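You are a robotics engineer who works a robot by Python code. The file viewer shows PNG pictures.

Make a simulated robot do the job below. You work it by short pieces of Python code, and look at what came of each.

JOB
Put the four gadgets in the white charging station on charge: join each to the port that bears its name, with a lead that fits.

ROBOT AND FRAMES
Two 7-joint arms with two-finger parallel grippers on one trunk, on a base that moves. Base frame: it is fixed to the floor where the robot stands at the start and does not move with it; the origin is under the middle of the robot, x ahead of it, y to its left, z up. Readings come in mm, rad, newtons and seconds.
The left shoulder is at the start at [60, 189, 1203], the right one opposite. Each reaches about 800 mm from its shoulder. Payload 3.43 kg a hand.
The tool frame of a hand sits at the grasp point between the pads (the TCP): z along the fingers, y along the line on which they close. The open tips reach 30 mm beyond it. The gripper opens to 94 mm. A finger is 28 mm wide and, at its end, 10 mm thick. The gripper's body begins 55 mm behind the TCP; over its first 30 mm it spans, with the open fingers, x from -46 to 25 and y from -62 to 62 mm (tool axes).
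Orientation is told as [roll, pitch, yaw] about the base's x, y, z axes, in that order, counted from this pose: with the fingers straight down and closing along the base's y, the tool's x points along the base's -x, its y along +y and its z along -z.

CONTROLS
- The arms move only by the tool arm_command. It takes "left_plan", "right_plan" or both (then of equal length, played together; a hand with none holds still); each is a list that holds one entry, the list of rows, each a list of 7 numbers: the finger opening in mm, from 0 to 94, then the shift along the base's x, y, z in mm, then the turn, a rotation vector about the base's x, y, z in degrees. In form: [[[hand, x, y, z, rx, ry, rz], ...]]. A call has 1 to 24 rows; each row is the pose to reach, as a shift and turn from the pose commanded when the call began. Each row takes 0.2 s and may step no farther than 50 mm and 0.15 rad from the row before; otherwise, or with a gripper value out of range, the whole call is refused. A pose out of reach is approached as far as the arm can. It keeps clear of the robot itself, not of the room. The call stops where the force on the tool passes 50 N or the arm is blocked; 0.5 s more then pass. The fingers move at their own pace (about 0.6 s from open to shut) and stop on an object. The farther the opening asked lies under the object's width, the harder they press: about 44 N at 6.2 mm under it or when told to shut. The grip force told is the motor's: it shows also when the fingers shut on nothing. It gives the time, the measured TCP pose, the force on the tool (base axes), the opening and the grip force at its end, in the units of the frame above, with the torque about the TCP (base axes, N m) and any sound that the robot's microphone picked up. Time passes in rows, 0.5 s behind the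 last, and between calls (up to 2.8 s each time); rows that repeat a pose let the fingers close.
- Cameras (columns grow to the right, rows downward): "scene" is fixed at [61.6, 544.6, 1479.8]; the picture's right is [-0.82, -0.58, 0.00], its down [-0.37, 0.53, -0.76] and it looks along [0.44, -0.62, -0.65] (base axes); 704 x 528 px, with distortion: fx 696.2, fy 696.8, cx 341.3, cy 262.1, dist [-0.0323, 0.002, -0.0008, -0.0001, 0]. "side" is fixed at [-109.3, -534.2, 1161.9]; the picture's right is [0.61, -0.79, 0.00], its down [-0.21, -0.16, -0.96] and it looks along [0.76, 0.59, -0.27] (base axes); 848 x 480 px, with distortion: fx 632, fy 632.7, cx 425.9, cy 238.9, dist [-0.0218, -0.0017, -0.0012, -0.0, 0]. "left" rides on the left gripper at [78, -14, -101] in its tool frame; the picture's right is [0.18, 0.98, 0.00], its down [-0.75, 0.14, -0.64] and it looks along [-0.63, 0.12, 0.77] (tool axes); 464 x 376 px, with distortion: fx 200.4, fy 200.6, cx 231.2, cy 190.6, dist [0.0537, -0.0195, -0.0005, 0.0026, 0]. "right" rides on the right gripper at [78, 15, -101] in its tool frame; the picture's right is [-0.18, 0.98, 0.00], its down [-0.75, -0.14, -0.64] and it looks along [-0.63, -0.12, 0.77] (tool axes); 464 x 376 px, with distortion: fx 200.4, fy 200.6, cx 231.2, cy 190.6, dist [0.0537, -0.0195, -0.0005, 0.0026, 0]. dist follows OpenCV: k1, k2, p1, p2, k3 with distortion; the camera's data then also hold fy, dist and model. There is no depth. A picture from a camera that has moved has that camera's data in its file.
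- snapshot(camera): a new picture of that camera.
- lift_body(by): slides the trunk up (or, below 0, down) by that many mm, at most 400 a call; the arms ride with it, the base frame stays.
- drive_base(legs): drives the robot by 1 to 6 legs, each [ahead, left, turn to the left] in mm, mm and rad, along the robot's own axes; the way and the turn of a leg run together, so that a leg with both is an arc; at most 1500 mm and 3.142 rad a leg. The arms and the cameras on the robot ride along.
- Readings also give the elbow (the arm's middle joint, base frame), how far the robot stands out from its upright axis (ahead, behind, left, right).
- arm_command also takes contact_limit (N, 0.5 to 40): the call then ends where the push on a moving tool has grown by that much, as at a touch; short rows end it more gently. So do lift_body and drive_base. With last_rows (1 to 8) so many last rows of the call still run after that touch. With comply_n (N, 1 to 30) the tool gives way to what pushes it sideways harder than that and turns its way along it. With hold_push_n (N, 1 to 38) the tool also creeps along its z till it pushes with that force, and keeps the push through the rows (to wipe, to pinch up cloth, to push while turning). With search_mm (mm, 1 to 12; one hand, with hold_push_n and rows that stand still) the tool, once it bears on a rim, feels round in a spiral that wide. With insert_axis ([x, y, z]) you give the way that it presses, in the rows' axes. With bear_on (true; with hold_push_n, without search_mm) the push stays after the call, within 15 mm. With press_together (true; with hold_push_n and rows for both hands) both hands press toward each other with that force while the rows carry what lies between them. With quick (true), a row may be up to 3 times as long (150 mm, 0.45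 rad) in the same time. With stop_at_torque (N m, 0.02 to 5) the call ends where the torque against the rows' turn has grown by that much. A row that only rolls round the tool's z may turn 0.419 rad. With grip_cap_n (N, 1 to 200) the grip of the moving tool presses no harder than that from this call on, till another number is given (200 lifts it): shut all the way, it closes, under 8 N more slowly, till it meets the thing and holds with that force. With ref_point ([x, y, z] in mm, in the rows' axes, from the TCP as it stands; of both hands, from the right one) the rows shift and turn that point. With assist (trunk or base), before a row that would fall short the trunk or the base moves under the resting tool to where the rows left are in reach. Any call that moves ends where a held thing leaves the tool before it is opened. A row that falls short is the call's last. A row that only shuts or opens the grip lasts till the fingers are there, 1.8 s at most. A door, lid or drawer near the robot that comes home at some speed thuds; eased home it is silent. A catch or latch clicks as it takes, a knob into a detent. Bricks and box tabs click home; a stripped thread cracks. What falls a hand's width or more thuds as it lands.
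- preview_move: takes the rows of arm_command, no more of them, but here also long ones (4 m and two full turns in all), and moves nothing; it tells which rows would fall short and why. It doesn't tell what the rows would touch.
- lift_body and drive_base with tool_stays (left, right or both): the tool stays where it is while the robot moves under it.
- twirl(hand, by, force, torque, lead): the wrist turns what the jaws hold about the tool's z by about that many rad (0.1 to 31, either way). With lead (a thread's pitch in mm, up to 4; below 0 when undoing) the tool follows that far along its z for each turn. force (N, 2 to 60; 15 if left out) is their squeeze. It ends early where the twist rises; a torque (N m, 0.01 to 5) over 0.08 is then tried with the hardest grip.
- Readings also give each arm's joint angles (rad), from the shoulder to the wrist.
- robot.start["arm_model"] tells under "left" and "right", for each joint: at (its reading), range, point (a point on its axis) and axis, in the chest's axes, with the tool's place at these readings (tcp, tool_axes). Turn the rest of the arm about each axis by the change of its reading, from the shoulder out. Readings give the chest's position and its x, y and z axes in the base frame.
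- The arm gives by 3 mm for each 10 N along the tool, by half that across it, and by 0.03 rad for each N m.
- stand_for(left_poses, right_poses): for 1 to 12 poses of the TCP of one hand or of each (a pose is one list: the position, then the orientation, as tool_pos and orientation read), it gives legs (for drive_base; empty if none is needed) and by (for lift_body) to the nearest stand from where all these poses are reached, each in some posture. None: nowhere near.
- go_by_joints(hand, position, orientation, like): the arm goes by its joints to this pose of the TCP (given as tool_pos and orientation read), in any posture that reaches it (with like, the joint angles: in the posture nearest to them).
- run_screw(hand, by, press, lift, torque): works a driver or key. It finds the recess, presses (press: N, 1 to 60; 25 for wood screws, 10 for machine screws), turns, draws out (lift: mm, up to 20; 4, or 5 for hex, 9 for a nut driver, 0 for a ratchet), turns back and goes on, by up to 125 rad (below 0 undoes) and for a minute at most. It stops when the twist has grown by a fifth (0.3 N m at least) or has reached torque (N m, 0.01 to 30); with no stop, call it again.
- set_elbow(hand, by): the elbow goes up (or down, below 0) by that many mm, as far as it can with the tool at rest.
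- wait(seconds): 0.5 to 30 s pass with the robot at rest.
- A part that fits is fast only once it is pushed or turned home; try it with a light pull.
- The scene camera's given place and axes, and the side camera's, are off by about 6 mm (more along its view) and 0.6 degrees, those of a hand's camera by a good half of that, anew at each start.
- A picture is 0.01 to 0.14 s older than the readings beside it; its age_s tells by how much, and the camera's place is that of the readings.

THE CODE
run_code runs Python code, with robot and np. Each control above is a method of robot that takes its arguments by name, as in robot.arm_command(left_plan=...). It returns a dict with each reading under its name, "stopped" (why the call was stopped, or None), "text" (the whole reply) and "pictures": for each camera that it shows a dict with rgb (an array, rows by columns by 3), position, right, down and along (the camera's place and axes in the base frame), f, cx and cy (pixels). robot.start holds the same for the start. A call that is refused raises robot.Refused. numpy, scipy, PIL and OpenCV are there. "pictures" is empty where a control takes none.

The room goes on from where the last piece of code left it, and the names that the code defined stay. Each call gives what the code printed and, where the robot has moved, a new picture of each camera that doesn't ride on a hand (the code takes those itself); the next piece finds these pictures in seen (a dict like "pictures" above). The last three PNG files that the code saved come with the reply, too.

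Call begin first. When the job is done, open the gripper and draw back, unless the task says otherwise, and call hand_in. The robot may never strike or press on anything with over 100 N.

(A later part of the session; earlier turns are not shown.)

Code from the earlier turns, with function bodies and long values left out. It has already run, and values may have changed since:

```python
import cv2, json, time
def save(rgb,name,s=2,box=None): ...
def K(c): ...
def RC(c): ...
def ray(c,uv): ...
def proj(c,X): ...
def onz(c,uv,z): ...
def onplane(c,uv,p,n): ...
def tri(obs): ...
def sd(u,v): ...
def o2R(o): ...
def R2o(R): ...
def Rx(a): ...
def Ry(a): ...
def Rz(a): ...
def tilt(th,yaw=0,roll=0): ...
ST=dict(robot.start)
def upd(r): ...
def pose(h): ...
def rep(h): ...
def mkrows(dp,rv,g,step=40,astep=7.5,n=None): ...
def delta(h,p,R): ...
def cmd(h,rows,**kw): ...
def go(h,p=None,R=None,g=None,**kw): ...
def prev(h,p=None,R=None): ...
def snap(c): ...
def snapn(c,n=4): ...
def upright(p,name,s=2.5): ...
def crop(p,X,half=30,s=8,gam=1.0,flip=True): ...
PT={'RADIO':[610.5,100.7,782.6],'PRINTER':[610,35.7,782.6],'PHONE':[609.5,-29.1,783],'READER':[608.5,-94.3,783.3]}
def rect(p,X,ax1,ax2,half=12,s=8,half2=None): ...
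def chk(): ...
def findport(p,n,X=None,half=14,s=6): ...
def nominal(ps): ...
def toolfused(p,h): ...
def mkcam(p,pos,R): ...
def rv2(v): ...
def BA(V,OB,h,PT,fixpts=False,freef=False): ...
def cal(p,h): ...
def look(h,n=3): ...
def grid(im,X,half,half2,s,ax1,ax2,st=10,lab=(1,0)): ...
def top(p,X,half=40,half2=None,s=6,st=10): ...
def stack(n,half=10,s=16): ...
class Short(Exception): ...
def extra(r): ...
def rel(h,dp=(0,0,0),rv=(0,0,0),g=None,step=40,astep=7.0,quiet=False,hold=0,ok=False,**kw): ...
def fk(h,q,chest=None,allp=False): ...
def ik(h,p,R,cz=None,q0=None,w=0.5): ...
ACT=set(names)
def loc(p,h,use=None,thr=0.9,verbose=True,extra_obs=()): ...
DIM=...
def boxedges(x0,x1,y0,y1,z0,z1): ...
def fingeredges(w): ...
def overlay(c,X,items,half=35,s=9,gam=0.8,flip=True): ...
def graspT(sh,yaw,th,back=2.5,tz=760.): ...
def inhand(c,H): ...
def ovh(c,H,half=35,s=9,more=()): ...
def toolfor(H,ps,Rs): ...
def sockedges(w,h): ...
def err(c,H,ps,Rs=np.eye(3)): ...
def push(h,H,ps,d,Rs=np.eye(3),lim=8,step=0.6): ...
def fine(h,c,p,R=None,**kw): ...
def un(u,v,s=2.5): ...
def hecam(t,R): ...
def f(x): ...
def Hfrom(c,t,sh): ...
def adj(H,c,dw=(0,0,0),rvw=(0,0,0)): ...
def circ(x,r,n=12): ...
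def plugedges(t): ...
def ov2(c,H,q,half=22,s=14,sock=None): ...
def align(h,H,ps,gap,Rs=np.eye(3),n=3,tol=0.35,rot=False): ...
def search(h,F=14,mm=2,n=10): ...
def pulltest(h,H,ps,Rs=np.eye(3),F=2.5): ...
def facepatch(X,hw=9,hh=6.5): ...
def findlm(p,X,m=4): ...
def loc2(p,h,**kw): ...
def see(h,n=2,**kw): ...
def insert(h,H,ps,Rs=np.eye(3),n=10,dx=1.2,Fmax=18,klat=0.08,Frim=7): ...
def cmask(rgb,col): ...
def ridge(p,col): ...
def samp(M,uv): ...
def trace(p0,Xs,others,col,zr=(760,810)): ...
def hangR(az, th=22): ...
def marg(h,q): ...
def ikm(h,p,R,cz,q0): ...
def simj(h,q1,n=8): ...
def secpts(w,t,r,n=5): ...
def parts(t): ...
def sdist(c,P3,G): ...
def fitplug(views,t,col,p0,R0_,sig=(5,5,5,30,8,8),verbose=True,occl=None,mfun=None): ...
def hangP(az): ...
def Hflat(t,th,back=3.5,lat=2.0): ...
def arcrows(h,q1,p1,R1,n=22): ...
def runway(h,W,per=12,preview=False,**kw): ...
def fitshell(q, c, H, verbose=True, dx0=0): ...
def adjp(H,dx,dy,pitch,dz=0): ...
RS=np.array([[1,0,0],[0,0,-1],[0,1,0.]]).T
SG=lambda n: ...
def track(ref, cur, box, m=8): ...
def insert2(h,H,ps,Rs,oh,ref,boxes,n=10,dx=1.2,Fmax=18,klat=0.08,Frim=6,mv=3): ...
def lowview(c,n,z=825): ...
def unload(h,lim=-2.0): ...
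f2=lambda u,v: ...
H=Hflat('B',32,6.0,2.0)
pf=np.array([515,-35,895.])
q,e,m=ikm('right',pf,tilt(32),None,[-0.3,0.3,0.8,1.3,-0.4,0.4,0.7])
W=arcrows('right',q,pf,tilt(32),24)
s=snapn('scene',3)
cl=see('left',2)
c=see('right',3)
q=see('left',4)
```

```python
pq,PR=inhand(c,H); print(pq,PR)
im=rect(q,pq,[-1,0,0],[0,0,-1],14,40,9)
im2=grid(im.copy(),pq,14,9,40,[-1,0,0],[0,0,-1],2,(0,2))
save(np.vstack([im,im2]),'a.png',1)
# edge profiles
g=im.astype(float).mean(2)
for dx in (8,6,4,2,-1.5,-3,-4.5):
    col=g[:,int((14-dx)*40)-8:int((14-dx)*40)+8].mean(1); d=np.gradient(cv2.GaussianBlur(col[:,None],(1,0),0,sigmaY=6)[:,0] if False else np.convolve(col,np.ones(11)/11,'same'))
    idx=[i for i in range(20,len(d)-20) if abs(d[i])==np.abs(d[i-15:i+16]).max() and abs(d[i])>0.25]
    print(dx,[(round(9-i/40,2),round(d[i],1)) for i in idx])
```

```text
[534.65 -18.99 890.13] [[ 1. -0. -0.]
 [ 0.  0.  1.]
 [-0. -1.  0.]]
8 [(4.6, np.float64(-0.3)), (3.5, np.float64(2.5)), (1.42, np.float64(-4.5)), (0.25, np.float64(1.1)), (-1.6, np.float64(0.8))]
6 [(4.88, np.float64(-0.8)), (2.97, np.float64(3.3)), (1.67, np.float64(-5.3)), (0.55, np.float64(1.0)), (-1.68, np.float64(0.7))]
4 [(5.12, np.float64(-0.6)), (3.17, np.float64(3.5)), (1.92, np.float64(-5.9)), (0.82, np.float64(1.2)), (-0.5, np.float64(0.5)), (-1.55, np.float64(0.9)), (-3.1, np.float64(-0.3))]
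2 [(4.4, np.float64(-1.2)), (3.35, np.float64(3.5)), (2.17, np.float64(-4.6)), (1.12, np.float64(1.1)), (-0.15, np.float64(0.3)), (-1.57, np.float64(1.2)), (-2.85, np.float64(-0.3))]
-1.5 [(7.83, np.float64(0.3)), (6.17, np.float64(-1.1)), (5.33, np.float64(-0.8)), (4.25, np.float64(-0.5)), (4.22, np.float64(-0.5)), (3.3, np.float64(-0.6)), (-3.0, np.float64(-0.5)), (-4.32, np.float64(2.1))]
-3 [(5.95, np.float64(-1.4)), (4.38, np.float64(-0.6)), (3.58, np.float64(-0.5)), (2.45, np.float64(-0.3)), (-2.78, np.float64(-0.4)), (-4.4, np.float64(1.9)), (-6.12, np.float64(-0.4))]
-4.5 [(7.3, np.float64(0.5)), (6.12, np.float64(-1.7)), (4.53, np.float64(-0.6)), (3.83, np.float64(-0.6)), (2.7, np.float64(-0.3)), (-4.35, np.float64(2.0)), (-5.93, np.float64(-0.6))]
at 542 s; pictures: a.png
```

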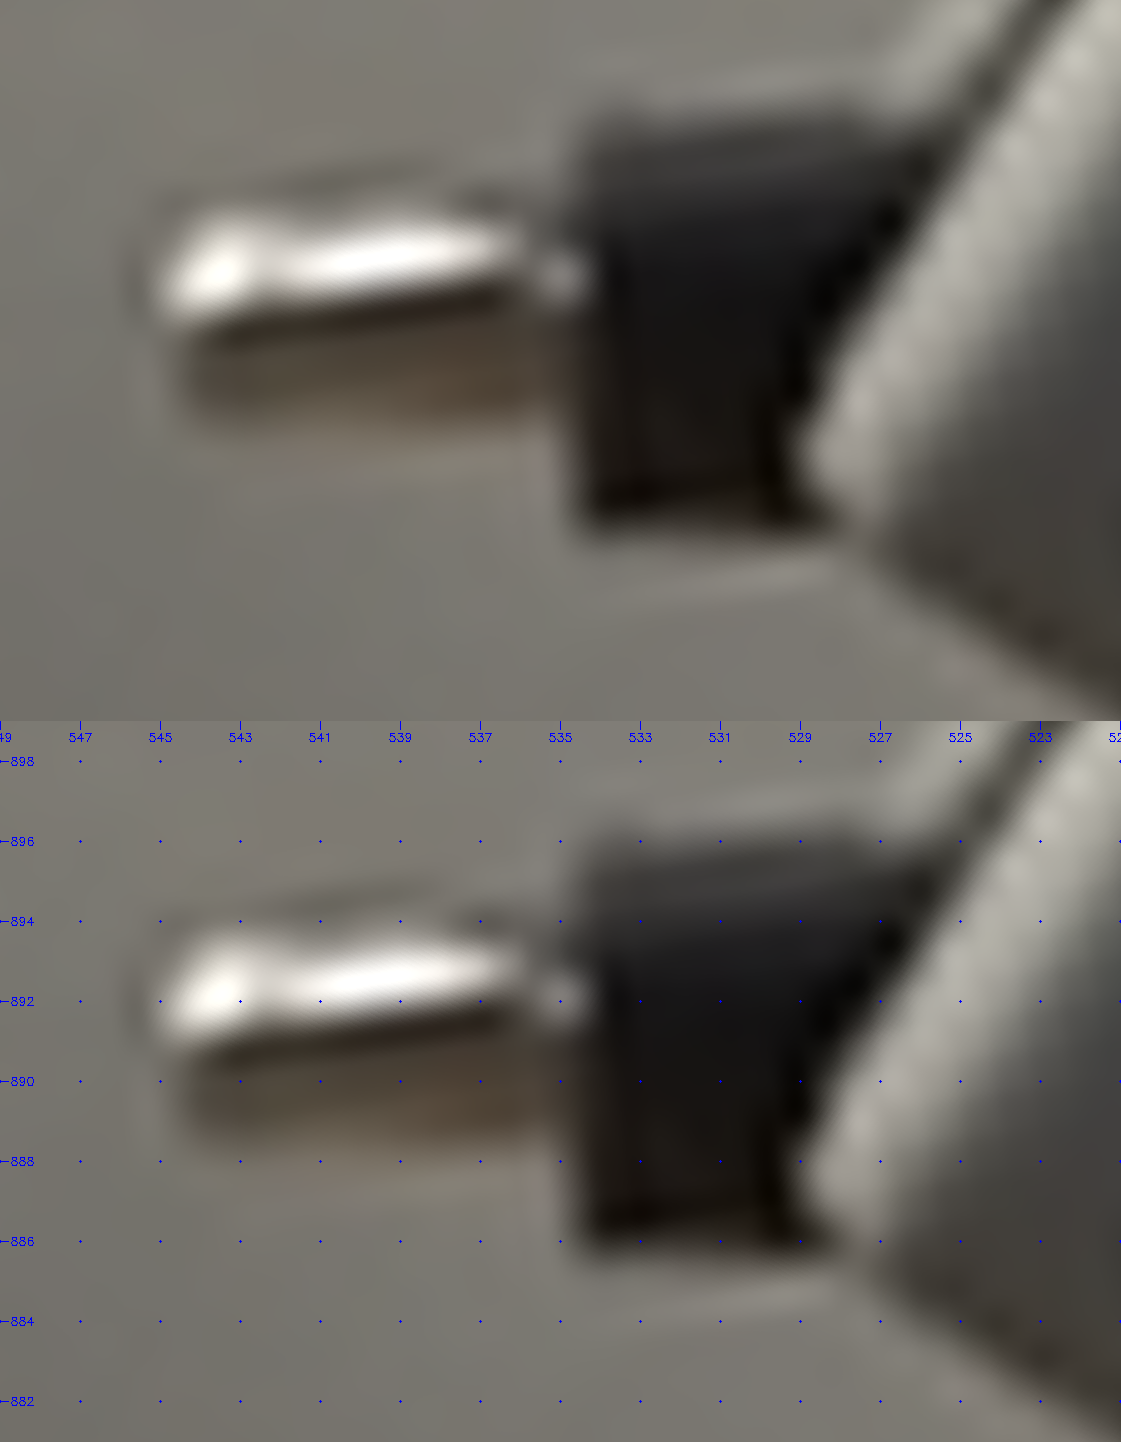

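```python
H=adjp(H,0,-0.95,0); DIM['B'].update(bw=9,bt=9,sl=9.7)
go('left',[560,100,915],tilt(32,-85),g=50)
go('left',[578,85,912],tilt(30,-82),g=50)
ip,iR=toolfor(H,PT['radio']-[45,0,0],RS)
go('right',[520,-50,880],iR)
go('right',ip,iR,step=15,contact_limit=4)
c=see('right',3); err(c,H,PT['radio'],RS)
q=see('left',3)
upright(c,'a.png',2.5); upright(q,'b.png',2.5); print(ST['right_joint angles'])
```

```text
left p [556.9 100.6 914.4] o [ -0.23 -32.09 -85.26] F [-0.2, 0.7, -1.2] M [0.03, 0.0, 0.0] w 50.4 g 0.1 stop None t 542.9
left p [578.   85.7 912.5] o [ -0.06 -29.97 -81.65] F [0.4, 0.2, 0.3] M [0.02, -0.05, 0.0] w 50.4 g 0.0 stop None t 543.6
right p [518.1 -51.4 879.7] o [  0.   -32.03   0.  ] F [0.0, 0.0, 1.0] M [0.01, -0.02, 0.02] w 8.3 g 44.3 stop None t 544.5
right p [546.6 -55.9 847.6] o [  0.11 -31.91   0.06] F [-0.4, -1.0, -0.9] M [-0.02, 0.01, 0.0] w 8.3 g 43.5 stop None t 546.6
loc right tool [548.47 -54.86 847.08] [  0.25 -32.12   0.16] corr [ 1.11  1.61 -0.64  0.15 -0.22  0.18] {'printer': 0.15, 'phone': 0.03, 't0': 0.06, 't4': 0.05, 't5': 0.06, 't6': 0.12, 't7': 0.13}
tip-socket [-34.5    0.77  -1.91] rot [ 0.22 -0.12  0.29]
loc left tool [579.11  85.09 912.1 ] [  0.08 -30.05 -81.71] corr [ 0.3   0.16  0.05  0.02 -0.04  0.  ] {'t2': 0.0}
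[-0.337, 0.339, 0.934, 1.251, -1.131, 0.194, 1.412]
at 547 s; pictures: scene, side, a.png, b.png
```

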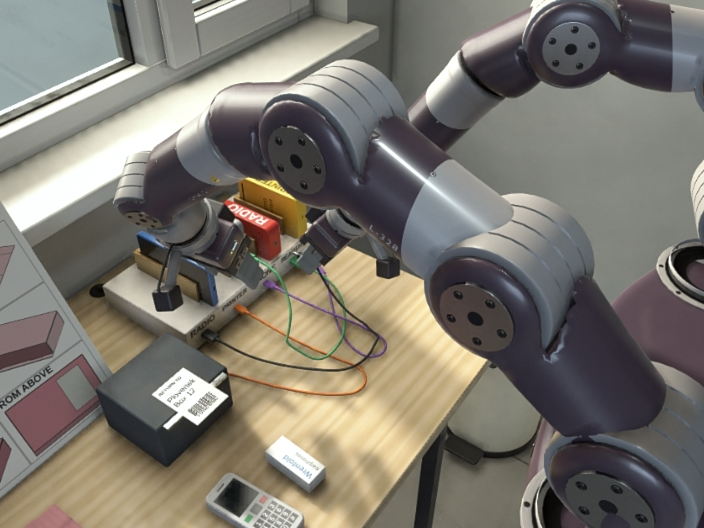

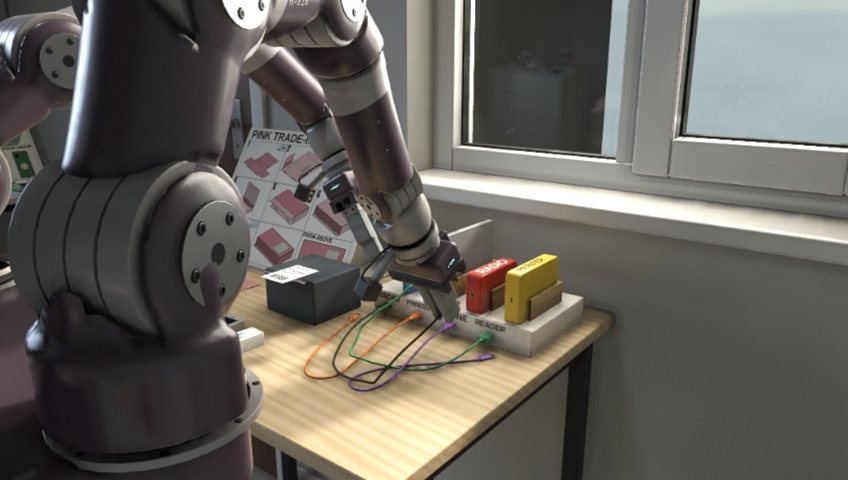

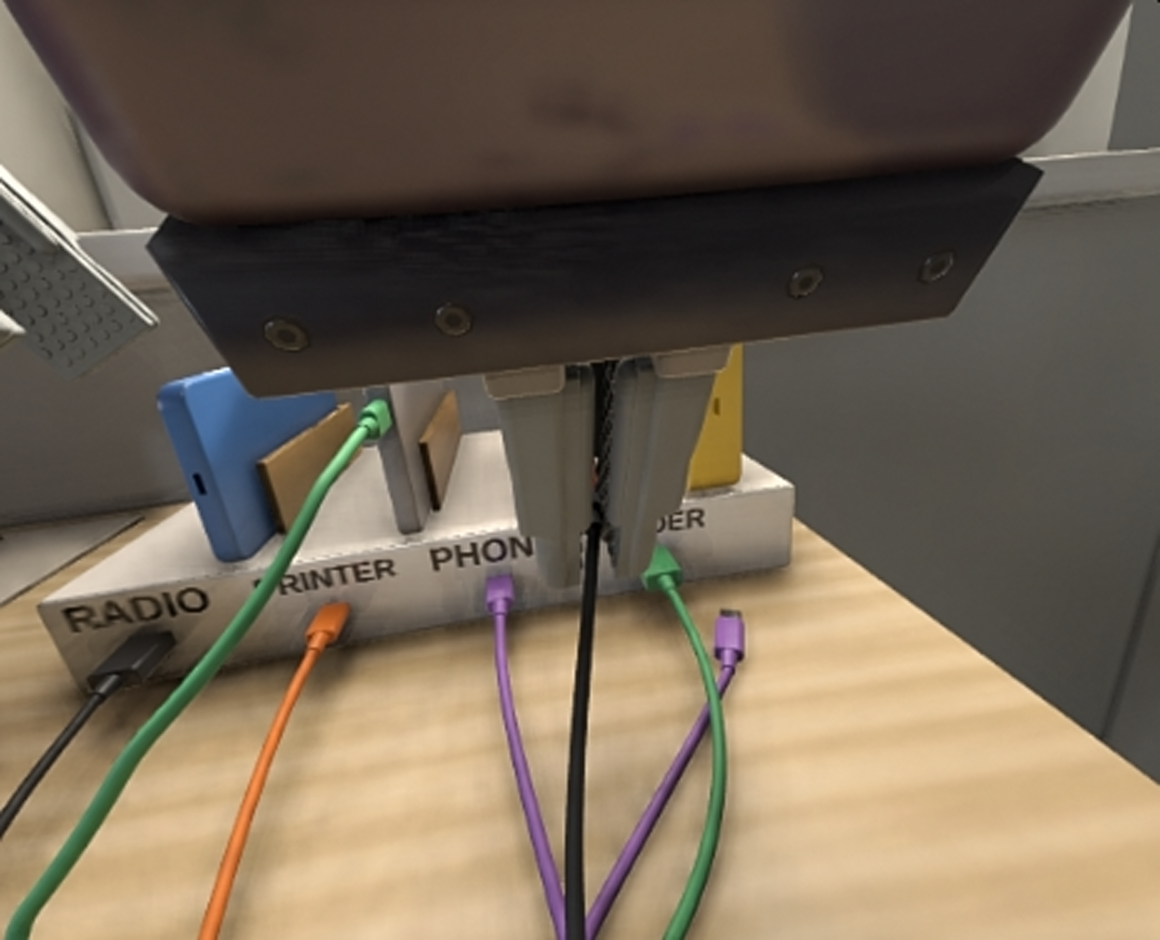

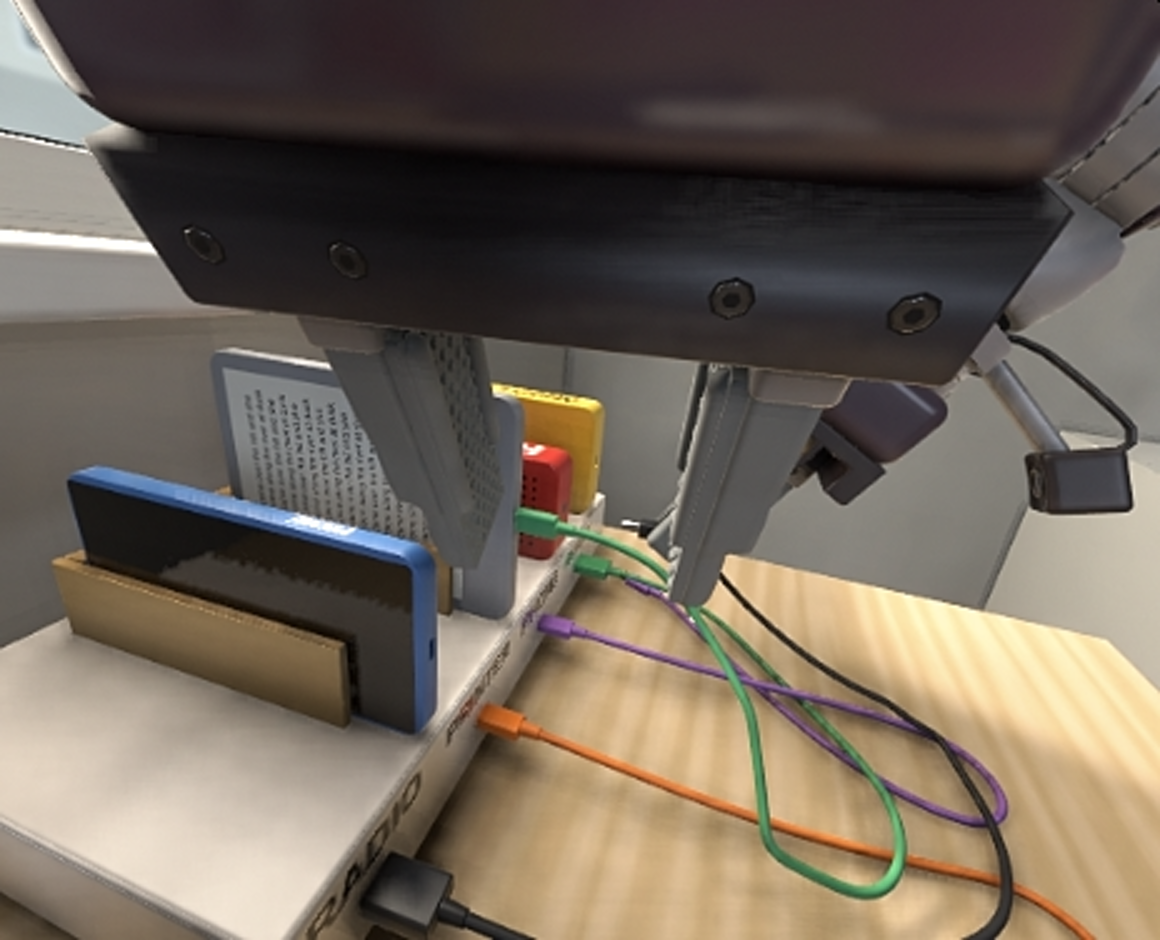

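```python
go('left',[575,72,940],tilt(24,-78),g=60)
ACT.discard('radio') if isinstance(ACT,set) else ACT.remove('radio')
PS=PT['radio']+[0.3,0,0]
rel('right',[22,-0.8,1.9],step=8,contact_limit=4)
c=align('right',H,PT['radio'],3,RS)
q=see('left',4)
pq,PR=inhand(c,H)
save(np.hstack([overlay(q,PT['radio']-[8,0,0],it,22,14) for it in ([],[(plugedges('B'),pq,PR,(255,0,0)),(circ(0,3.0),PT['radio'],RS,(0,255,255))])]),'a.png',1)
upright(q,'b.png',2.5); print(ST['right_joint angles'])
```

```text
left p [575.2  71.9 940.1] o [  0.34 -24.06 -78.04] F [0.8, -0.8, -0.1] M [0.04, 0.0, 0.0] w 60.2 g 0.0 stop None t 547.5
right p [569.8 -54.8 850.8] o [  0.   -31.8    0.06] F [-0.5, 0.2, 0.7] M [-0.03, 0.0, -0.01] w 8.3 g 44.3 stop None t 548.7
tip-socket [-12.58   2.13   0.96] rot [0.1  0.06 0.19]
tip-socket [-2.92 -0.99 -0.44] rot [0.11 0.12 0.13]
tip-socket [-2.63  0.    0.64] rot [0.08 0.18 0.14]
tip-socket [-3.83 -0.21 -0.54] rot [0.1  0.1  0.18]
loc left tool [575.7   71.44 939.01] [  0.28 -24.17 -78.21] corr [ 0.6  -0.06  0.35 -0.   -0.08 -0.01] {'phone': 0.01}
[-0.311, 0.513, 0.714, 1.276, -1.012, 0.19, 1.269]
at 551 s; pictures: scene, side, a.png, b.png
```

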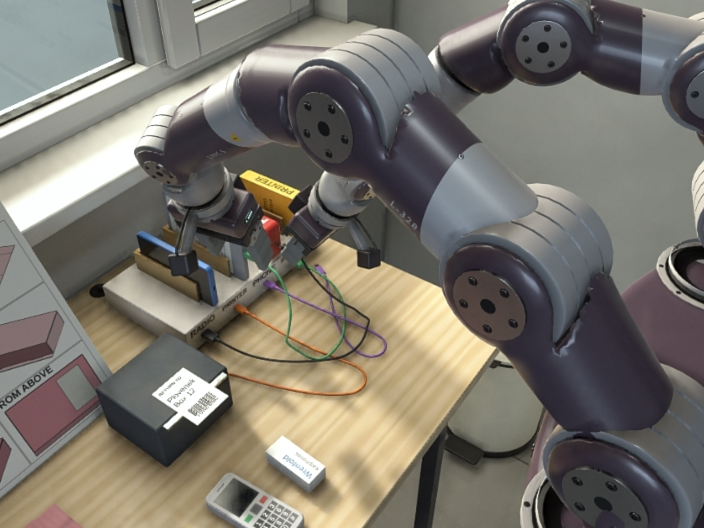

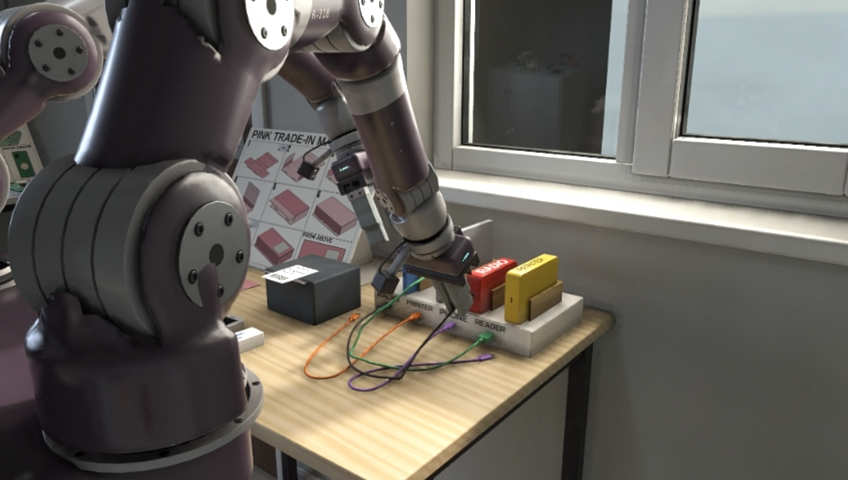

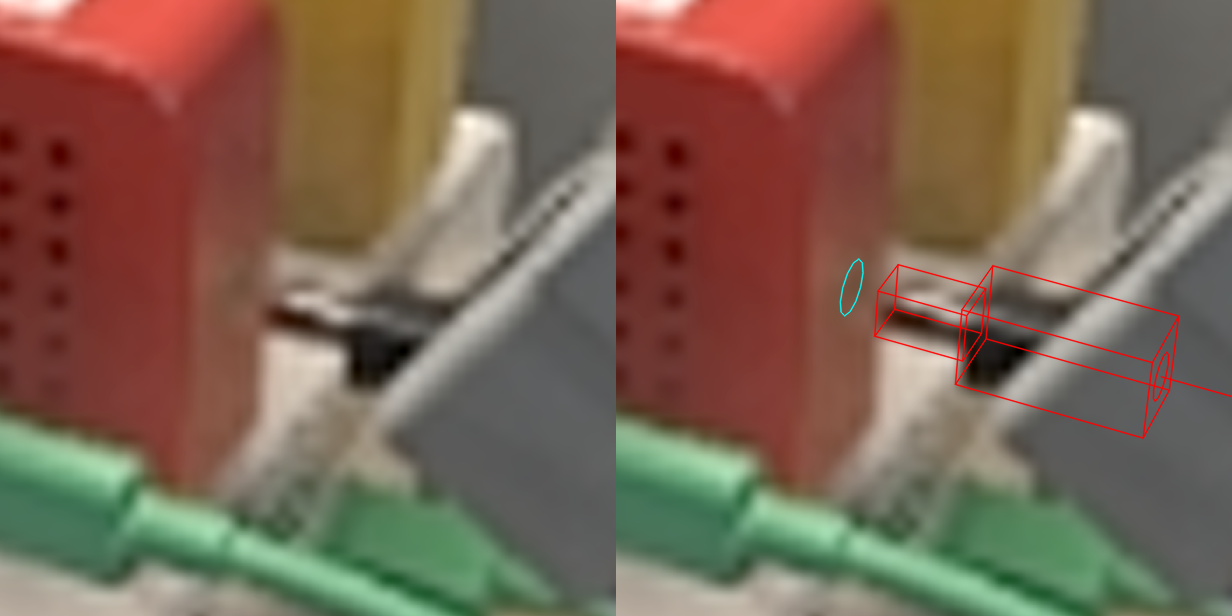

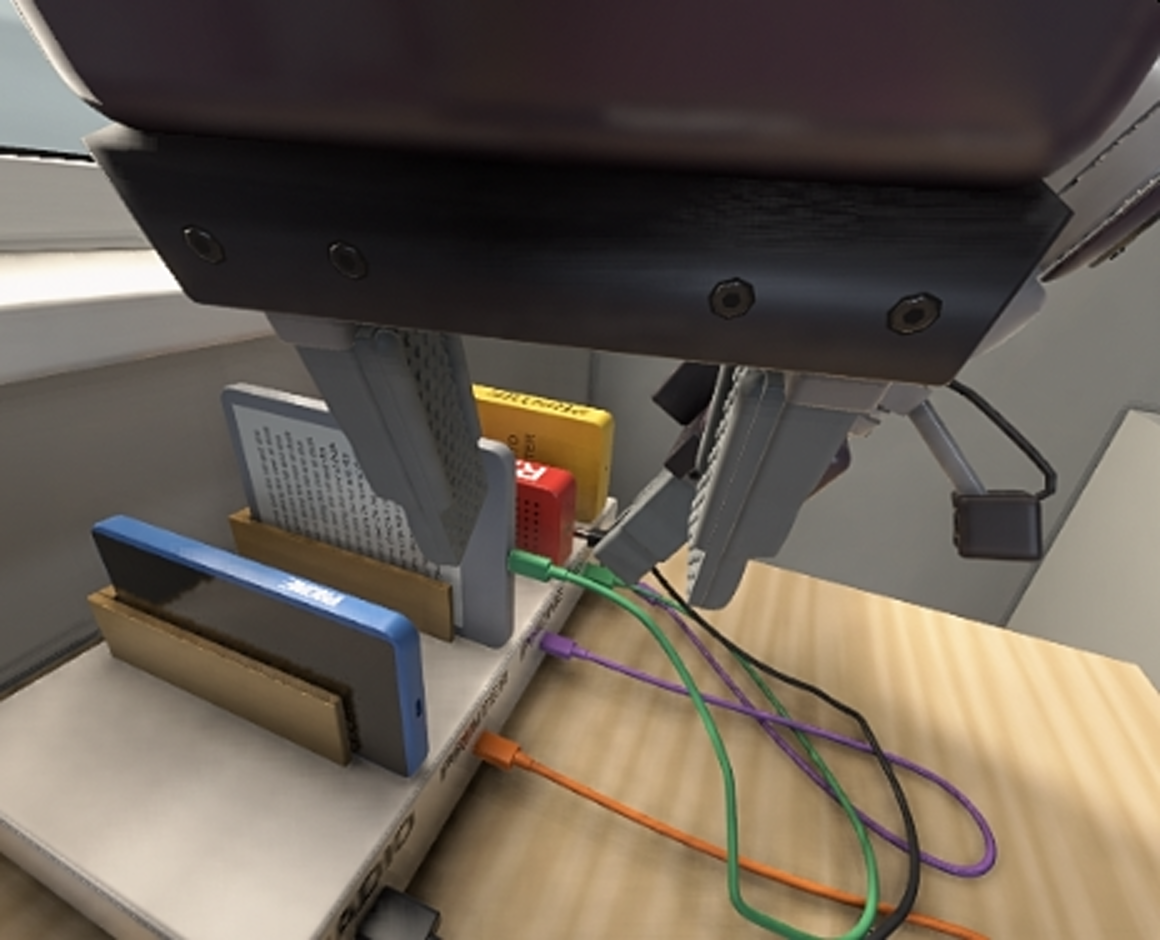

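```python
ref=snapn('left',3); boxes=[(517,455,572,505)]
rel('right',[1.5,0.1,0.45],step=0.5,hold=2,quiet=True)
c=see('right',verbose=False); err(c,H,PS,RS)
c,ok=insert2('right',H,PS,RS,'left',ref,boxes,n=12,dx=1.3,Fmax=16)
print(ok)
q=see('left',4); pq,PR=inhand(c,H)
save(np.hstack([overlay(q,PT['radio']-[8,0,0],it,22,14) for it in ([],[(plugedges('B'),pq,PR,(255,0,0)),(circ(0,3.0),PT['radio'],RS,(0,255,255))])]),'a.png',1)
```

```text
tip-socket [-1.76  0.26  0.09] rot [0.07 0.13 0.12]
F [-1.3 -0.3 -0.4] trk [(-0.0, -0.0, 1.0)] tip-socket [-0.04 -0.5   0.25] rot [ 0.14 -0.03  0.16]
F [-1.2 -0.1 -0.1] trk [(-0.25, -0.0, 1.0)] tip-socket [0.76 0.16 0.47] rot [0.12 0.04 0.16]
F [-1.   0.4 -0.4] trk [(-0.25, -0.0, 0.99)] tip-socket [1.52 0.01 0.45] rot [0.13 0.01 0.19]
F [-1.8  0.4 -0.2] trk [(-0.25, -0.0, 0.99)] tip-socket [3.09 0.06 0.44] rot [0.13 0.1  0.22]
F [-4.6 -0.6  0.5] trk [(-0.5, -0.0, 0.99)] tip-socket [ 4.07 -0.25  0.49] rot [0.12 0.24 0.16]
F [-5.5  0.5  1. ] trk [(-0.5, -0.0, 0.99)] tip-socket [ 4.45 -0.26  0.46] rot [0.12 0.3  0.2 ]
F [-6.8  0.1  0.3] trk [(-0.5, -0.0, 0.99)] tip-socket [ 5.19 -0.19  0.53] rot [0.04 0.36 0.16]
F [-9.5  0.7  0.9] trk [(-0.5, -0.0, 0.99)] tip-socket [ 5.51 -0.55  0.54] rot [0.01 0.43 0.16]
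F [-8.   0.2  1.2] trk [(-0.5, -0.0, 0.99)] tip-socket [ 8.36 -0.37  0.44] rot [0.04 0.14 0.1 ]
  >> ['heard: snap']
F [-6.   0.3  1.2] trk [(-0.5, -0.0, 0.99)] tip-socket [9.39 0.02 0.42] rot [0.12 0.15 0.22]
True
loc left tool [575.06  71.72 939.78] [  0.27 -24.11 -78.22] corr [ 0.1   0.21 -0.08  0.02 -0.01  0.01] {'phone': 0.0}
at 565 s; pictures: scene, side, a.png
```

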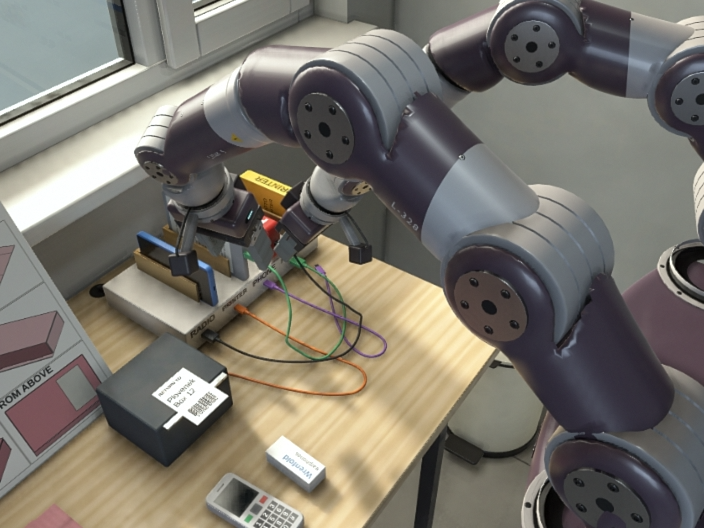

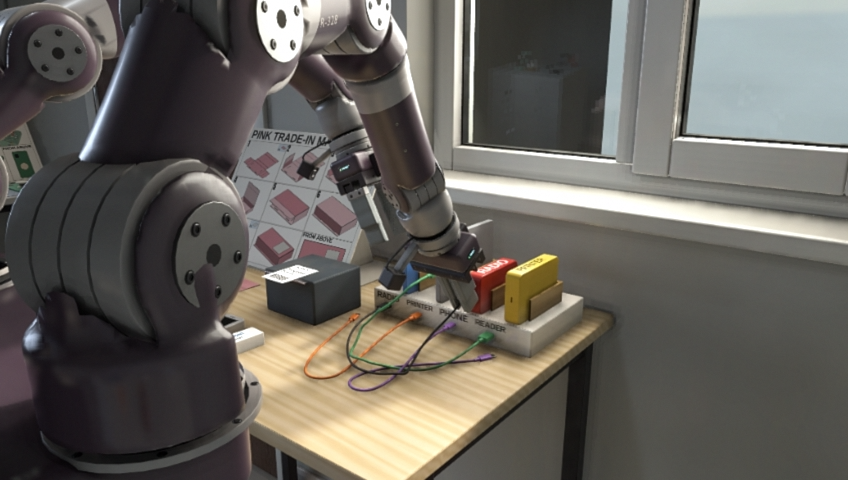

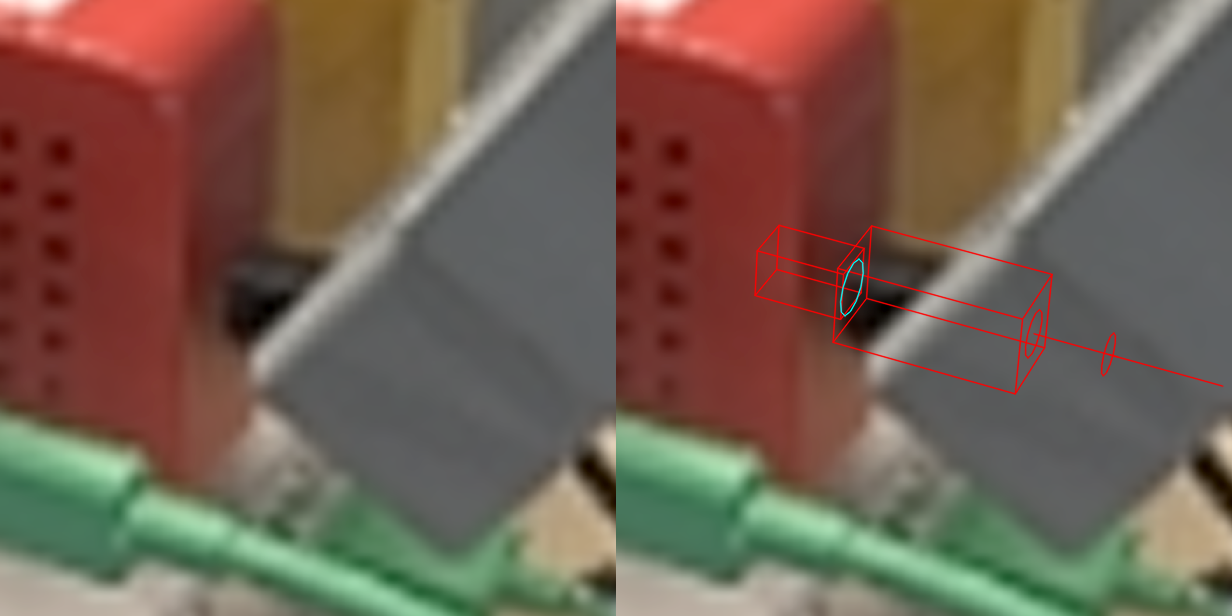

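```python
c,ok=insert2('right',H,PS,RS,'left',ref,boxes,n=7,dx=1.2,Fmax=15)
q=see('left',4); pq,PR=inhand(c,H)
save(np.hstack([overlay(q,PT['radio']-[8,0,0],it,22,14) for it in ([],[(plugedges('B'),pq,PR,(255,0,0)),(circ(0,3.0),PT['radio'],RS,(0,255,255))])]),'a.png',1)
unload('right')
c=see('right',verbose=False); err(c,H,PS,RS)
```

```text
F [-8.1  1.8  2.4] trk [(-0.5, -0.0, 0.99)] tip-socket [ 9.89 -0.05  0.5 ] rot [0.08 0.24 0.2 ]
F [-9.3  0.7  0.9] trk [(-0.75, -0.0, 0.99)] tip-socket [10.15 -0.05  0.47] rot [-0.03  0.42  0.16]
F [-13.5   0.6   1.8] trk [(-0.75, -0.0, 0.99)] tip-socket [10.16 -0.14  0.48] rot [0.01 0.52 0.14]
F [-14.2   1.8   3.2] trk [(-0.75, -0.0, 0.99)] tip-socket [10.21 -0.66  0.45] rot [0.01 0.57 0.22]
F [-14.8   0.3   0.4] trk [(-0.5, -0.0, 0.99)] tip-socket [10.24 -0.45  0.43] rot [-0.07  0.7   0.16]
F [-17.6   1.7   2.2] trk [(-1.0, -0.0, 0.99)] tip-socket [10.27 -0.43  0.41] rot [-0.09  0.67  0.19]
loc left tool [573.98  71.65 940.01] [  0.29 -24.18 -78.19] corr [0. 0. 0. 0. 0. 0.] {}
right p [593.  -56.9 849.2] o [  0.11 -31.8   -0.06] F [-1.9, -0.9, -0.1] M [-0.01, 0.06, -0.01] w 8.3 g 44.3 stop None t 579.2
tip-socket [10.18 -0.33  0.57] rot [0.07 0.2  0.11]
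at 579 s; pictures: scene, side, a.png
```

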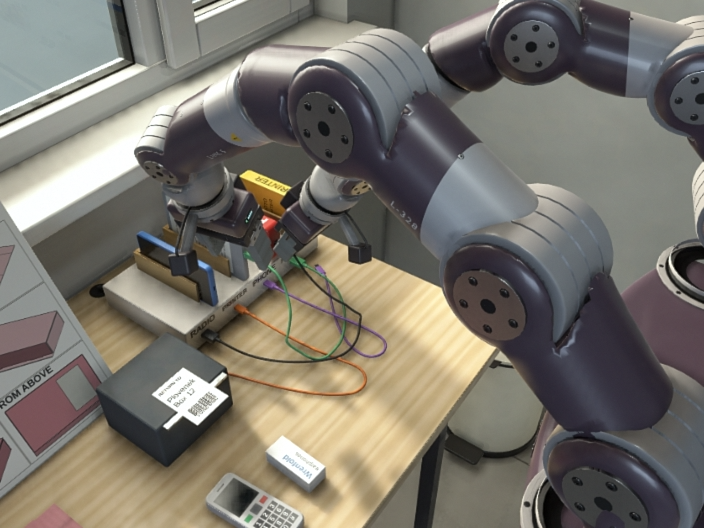

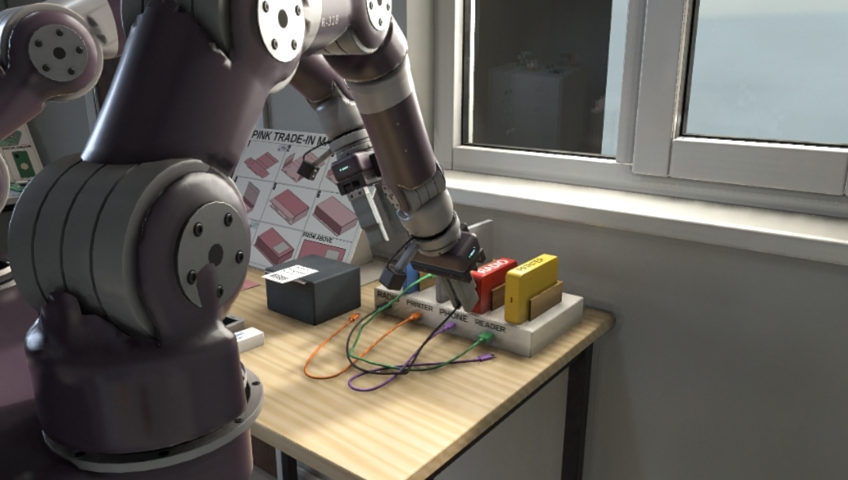

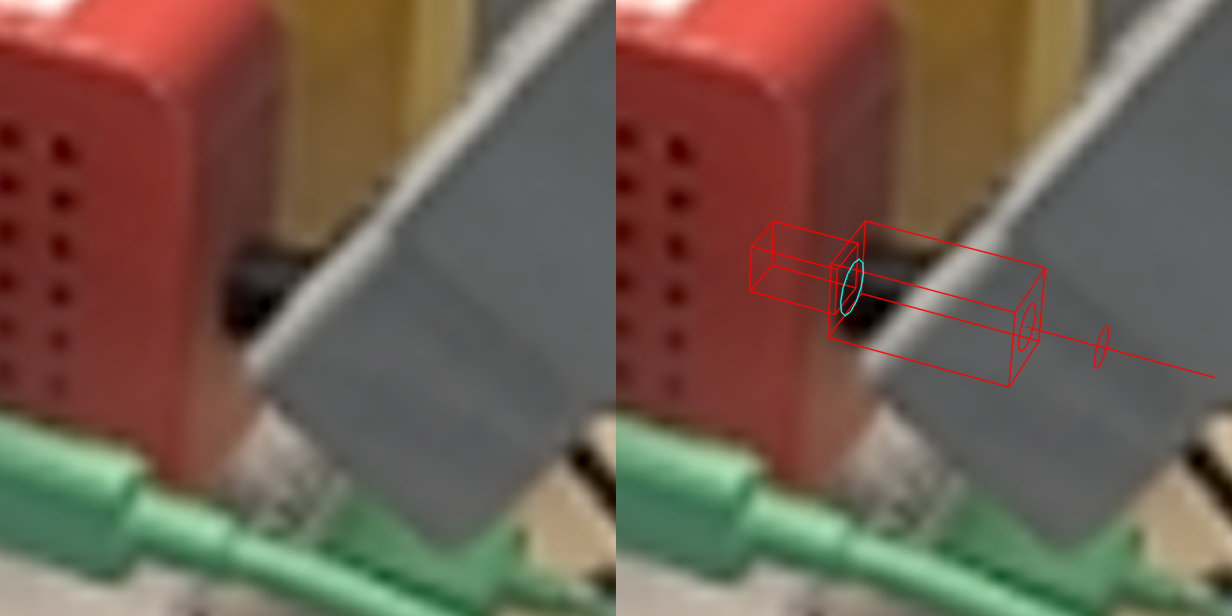

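```python
rel('right',g=26,hold=3)
rel('right',[-12,0,30],step=10,contact_limit=4)
q=see('left',4)
a=overlay(q,PT['radio']-[8,0,0],[],25,12)
rel('right',[-30,-20,40])
go('right',[480,-110,900],tilt(10,10),g=70)
go('left',[520,120,940],tilt(15,-60),g=70)
c=see('right',3); q=see('left',3)
save(a,'a.png',1); upright(c,'b.png',2.5); upright(q,'c.png',2.5)
```

```text
right p [593.2 -56.8 849.7] o [  0.11 -31.8   -0.06] F [0.6, -0.5, -0.4] M [-0.02, -0.01, 0.03] w 26.2 g 0.0 stop None t 580.4
right p [581.7 -57.5 880. ] o [  0.11 -31.8   -0.06] F [-0.2, 0.2, 0.2] M [0.01, 0.04, 0.02] w 26.2 g 0.1 stop None t 582.1
loc left tool [575.66  71.44 939.11] [  0.24 -24.16 -78.22] corr [-0.06 -0.33  0.17 -0.03 -0.   -0.02] {'phone': 0.0}
right p [551.6 -76.8 919.9] o [  0.11 -31.91   0.06] F [0.3, 0.1, 0.4] M [-0.02, 0.01, -0.02] w 26.2 g 0.0 stop None t 582.9
right p [ 479.  -110.3  898.2] o [  0.   -10.08  10.08] F [-0.4, 0.0, -0.2] M [0.03, -0.01, 0.01] w 70.4 g 0.0 stop None t 584.2
left p [519.3 119.6 937.6] o [ -0.11 -14.73 -59.93] F [0.5, -0.2, -0.2] M [-0.01, 0.0, -0.02] w 70.2 g 0.0 stop None t 585.7
loc right tool [ 479.09 -109.9   900.22] [ 0.04 -9.92 10.02] corr [-0.03  1.67  1.14  0.11  0.06  0.04] {'printer': 0.18, 't2': 0.03, 't10': 0.11, 't11': 0.1}
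loc left tool [520.25 119.98 937.75] [  0.04 -14.78 -59.88] corr [ 0.85  0.23 -0.02  0.05 -0.12  0.08] {'t0': 0.05, 't2': 0.06}
at 586 s; pictures: scene, side, a.png, b.png, c.png
```

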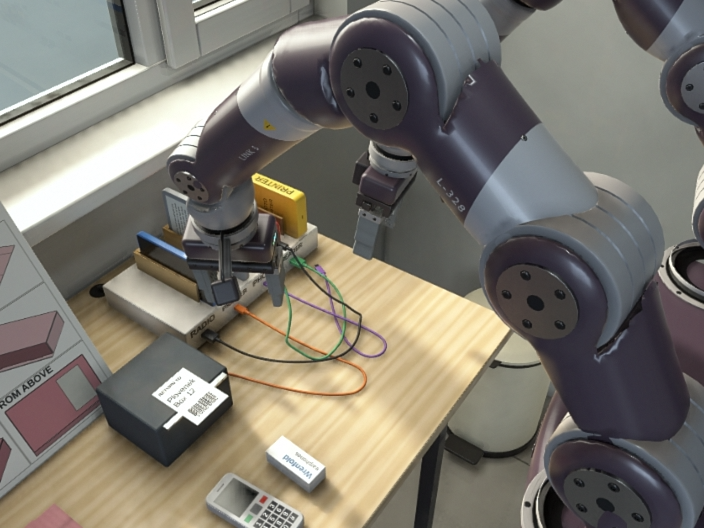

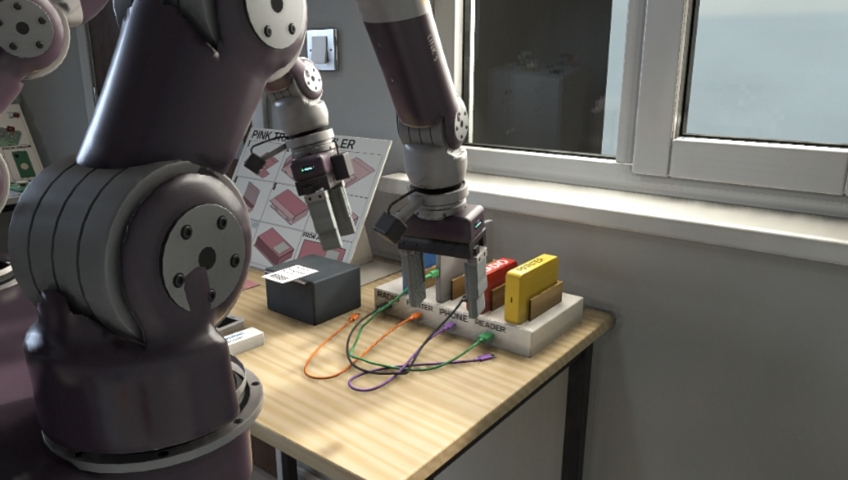

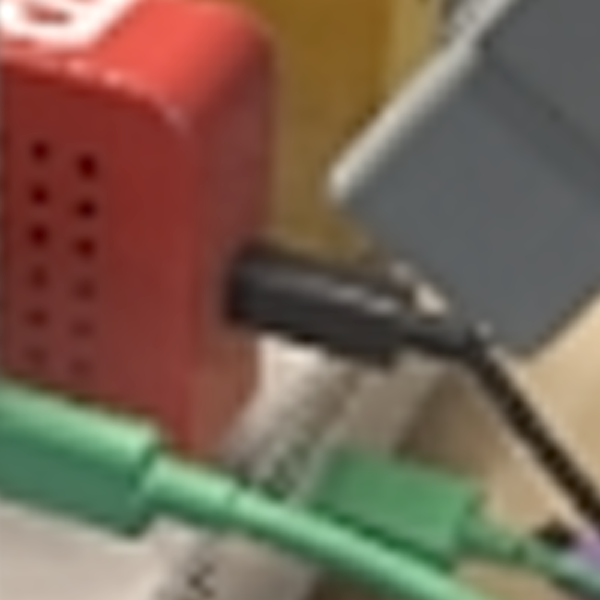

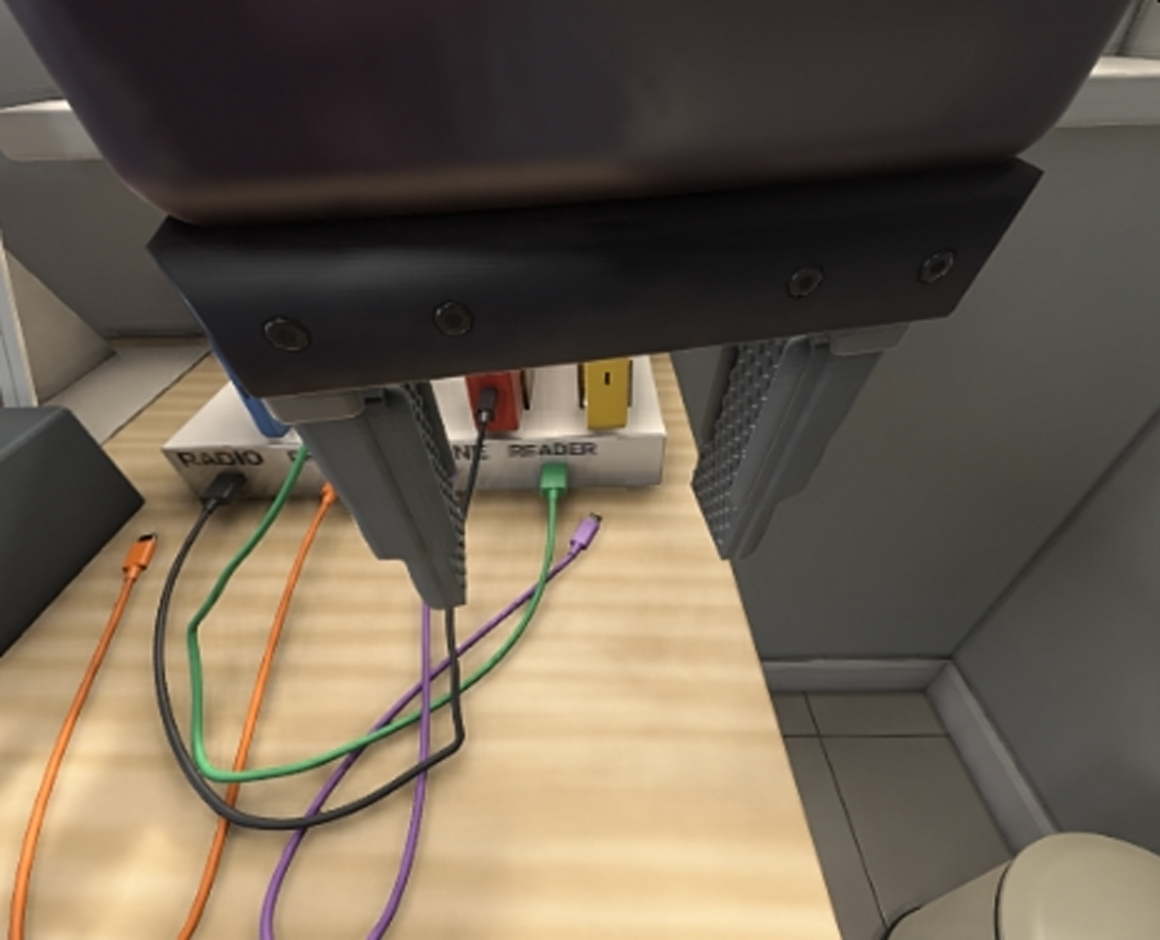

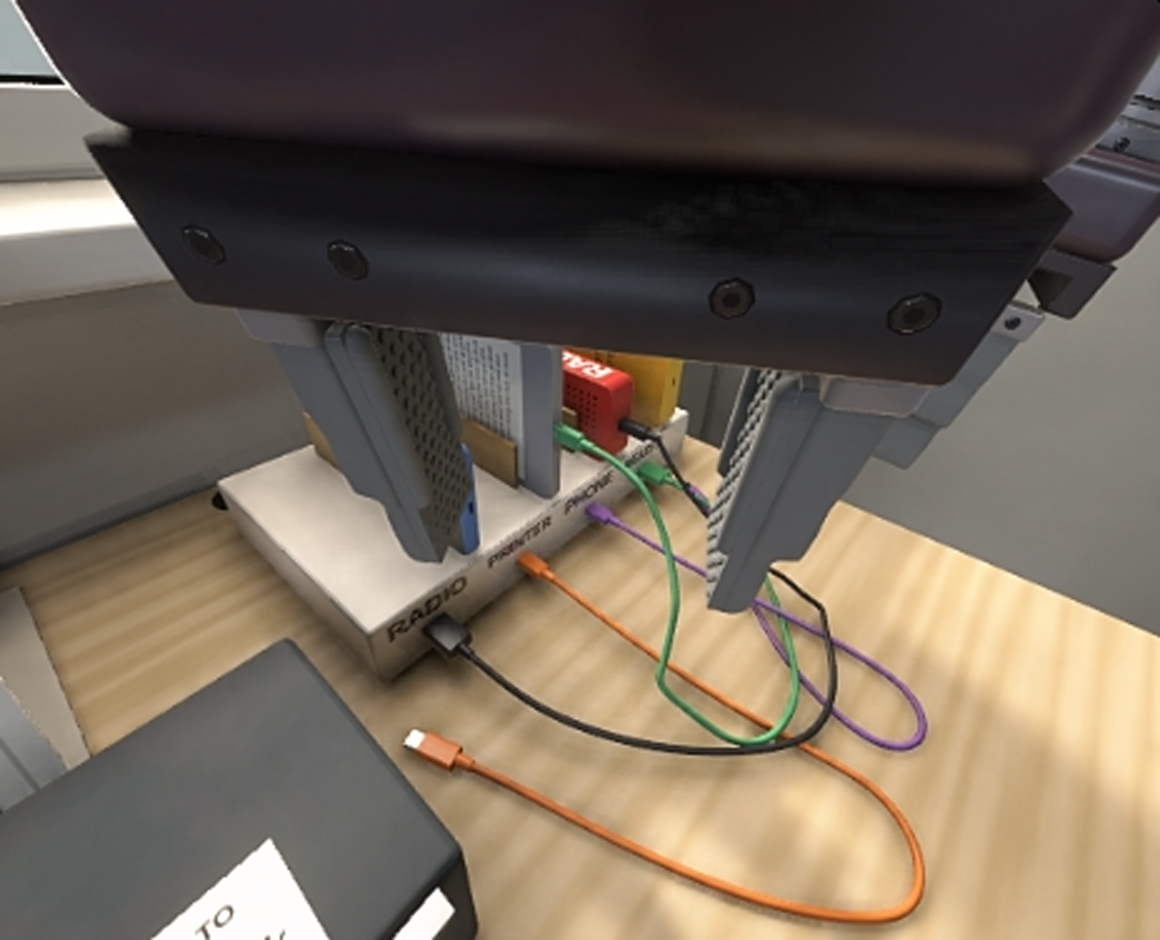

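```python
go('right',[430,-150,880],tilt(32,60),g=94)
go('left',[455,10,880],tilt(0,-20),g=70)
c=see('right',3); q=see('left',3); s=snapn('scene',3)
save(top(q,np.array([470,-20,763.]),130,130,4,20),'a.png',1); upright(c,'b.png',2.5); upright(q,'c.png',2)
```

```text
right p [ 431.4 -150.3  881.2] o [ -0.34 -32.14  60.28] F [0.5, 0.2, 0.4] M [0.02, 0.0, -0.01] w 94.0 g 0.0 stop None t 587.9
left p [455.8   9.1 884.4] o [  0.    -0.23 -19.88] F [-0.7, 0.5, -0.5] M [0.0, 0.01, -0.01] w 70.2 g 0.1 stop None t 589.8
loc right tool [ 431.22 -150.87  881.2 ] [ -0.17 -32.    60.14] corr [0. 0. 0. 0. 0. 0.] {}
loc left tool [456.55   9.3  884.24] [ -0.04  -0.21 -19.91] corr [-0.14 -0.23 -0.21 -0.03  0.05 -0.04] {'t4': 0.0}
at 590 s; pictures: scene, side, a.png, b.png, c.png
```

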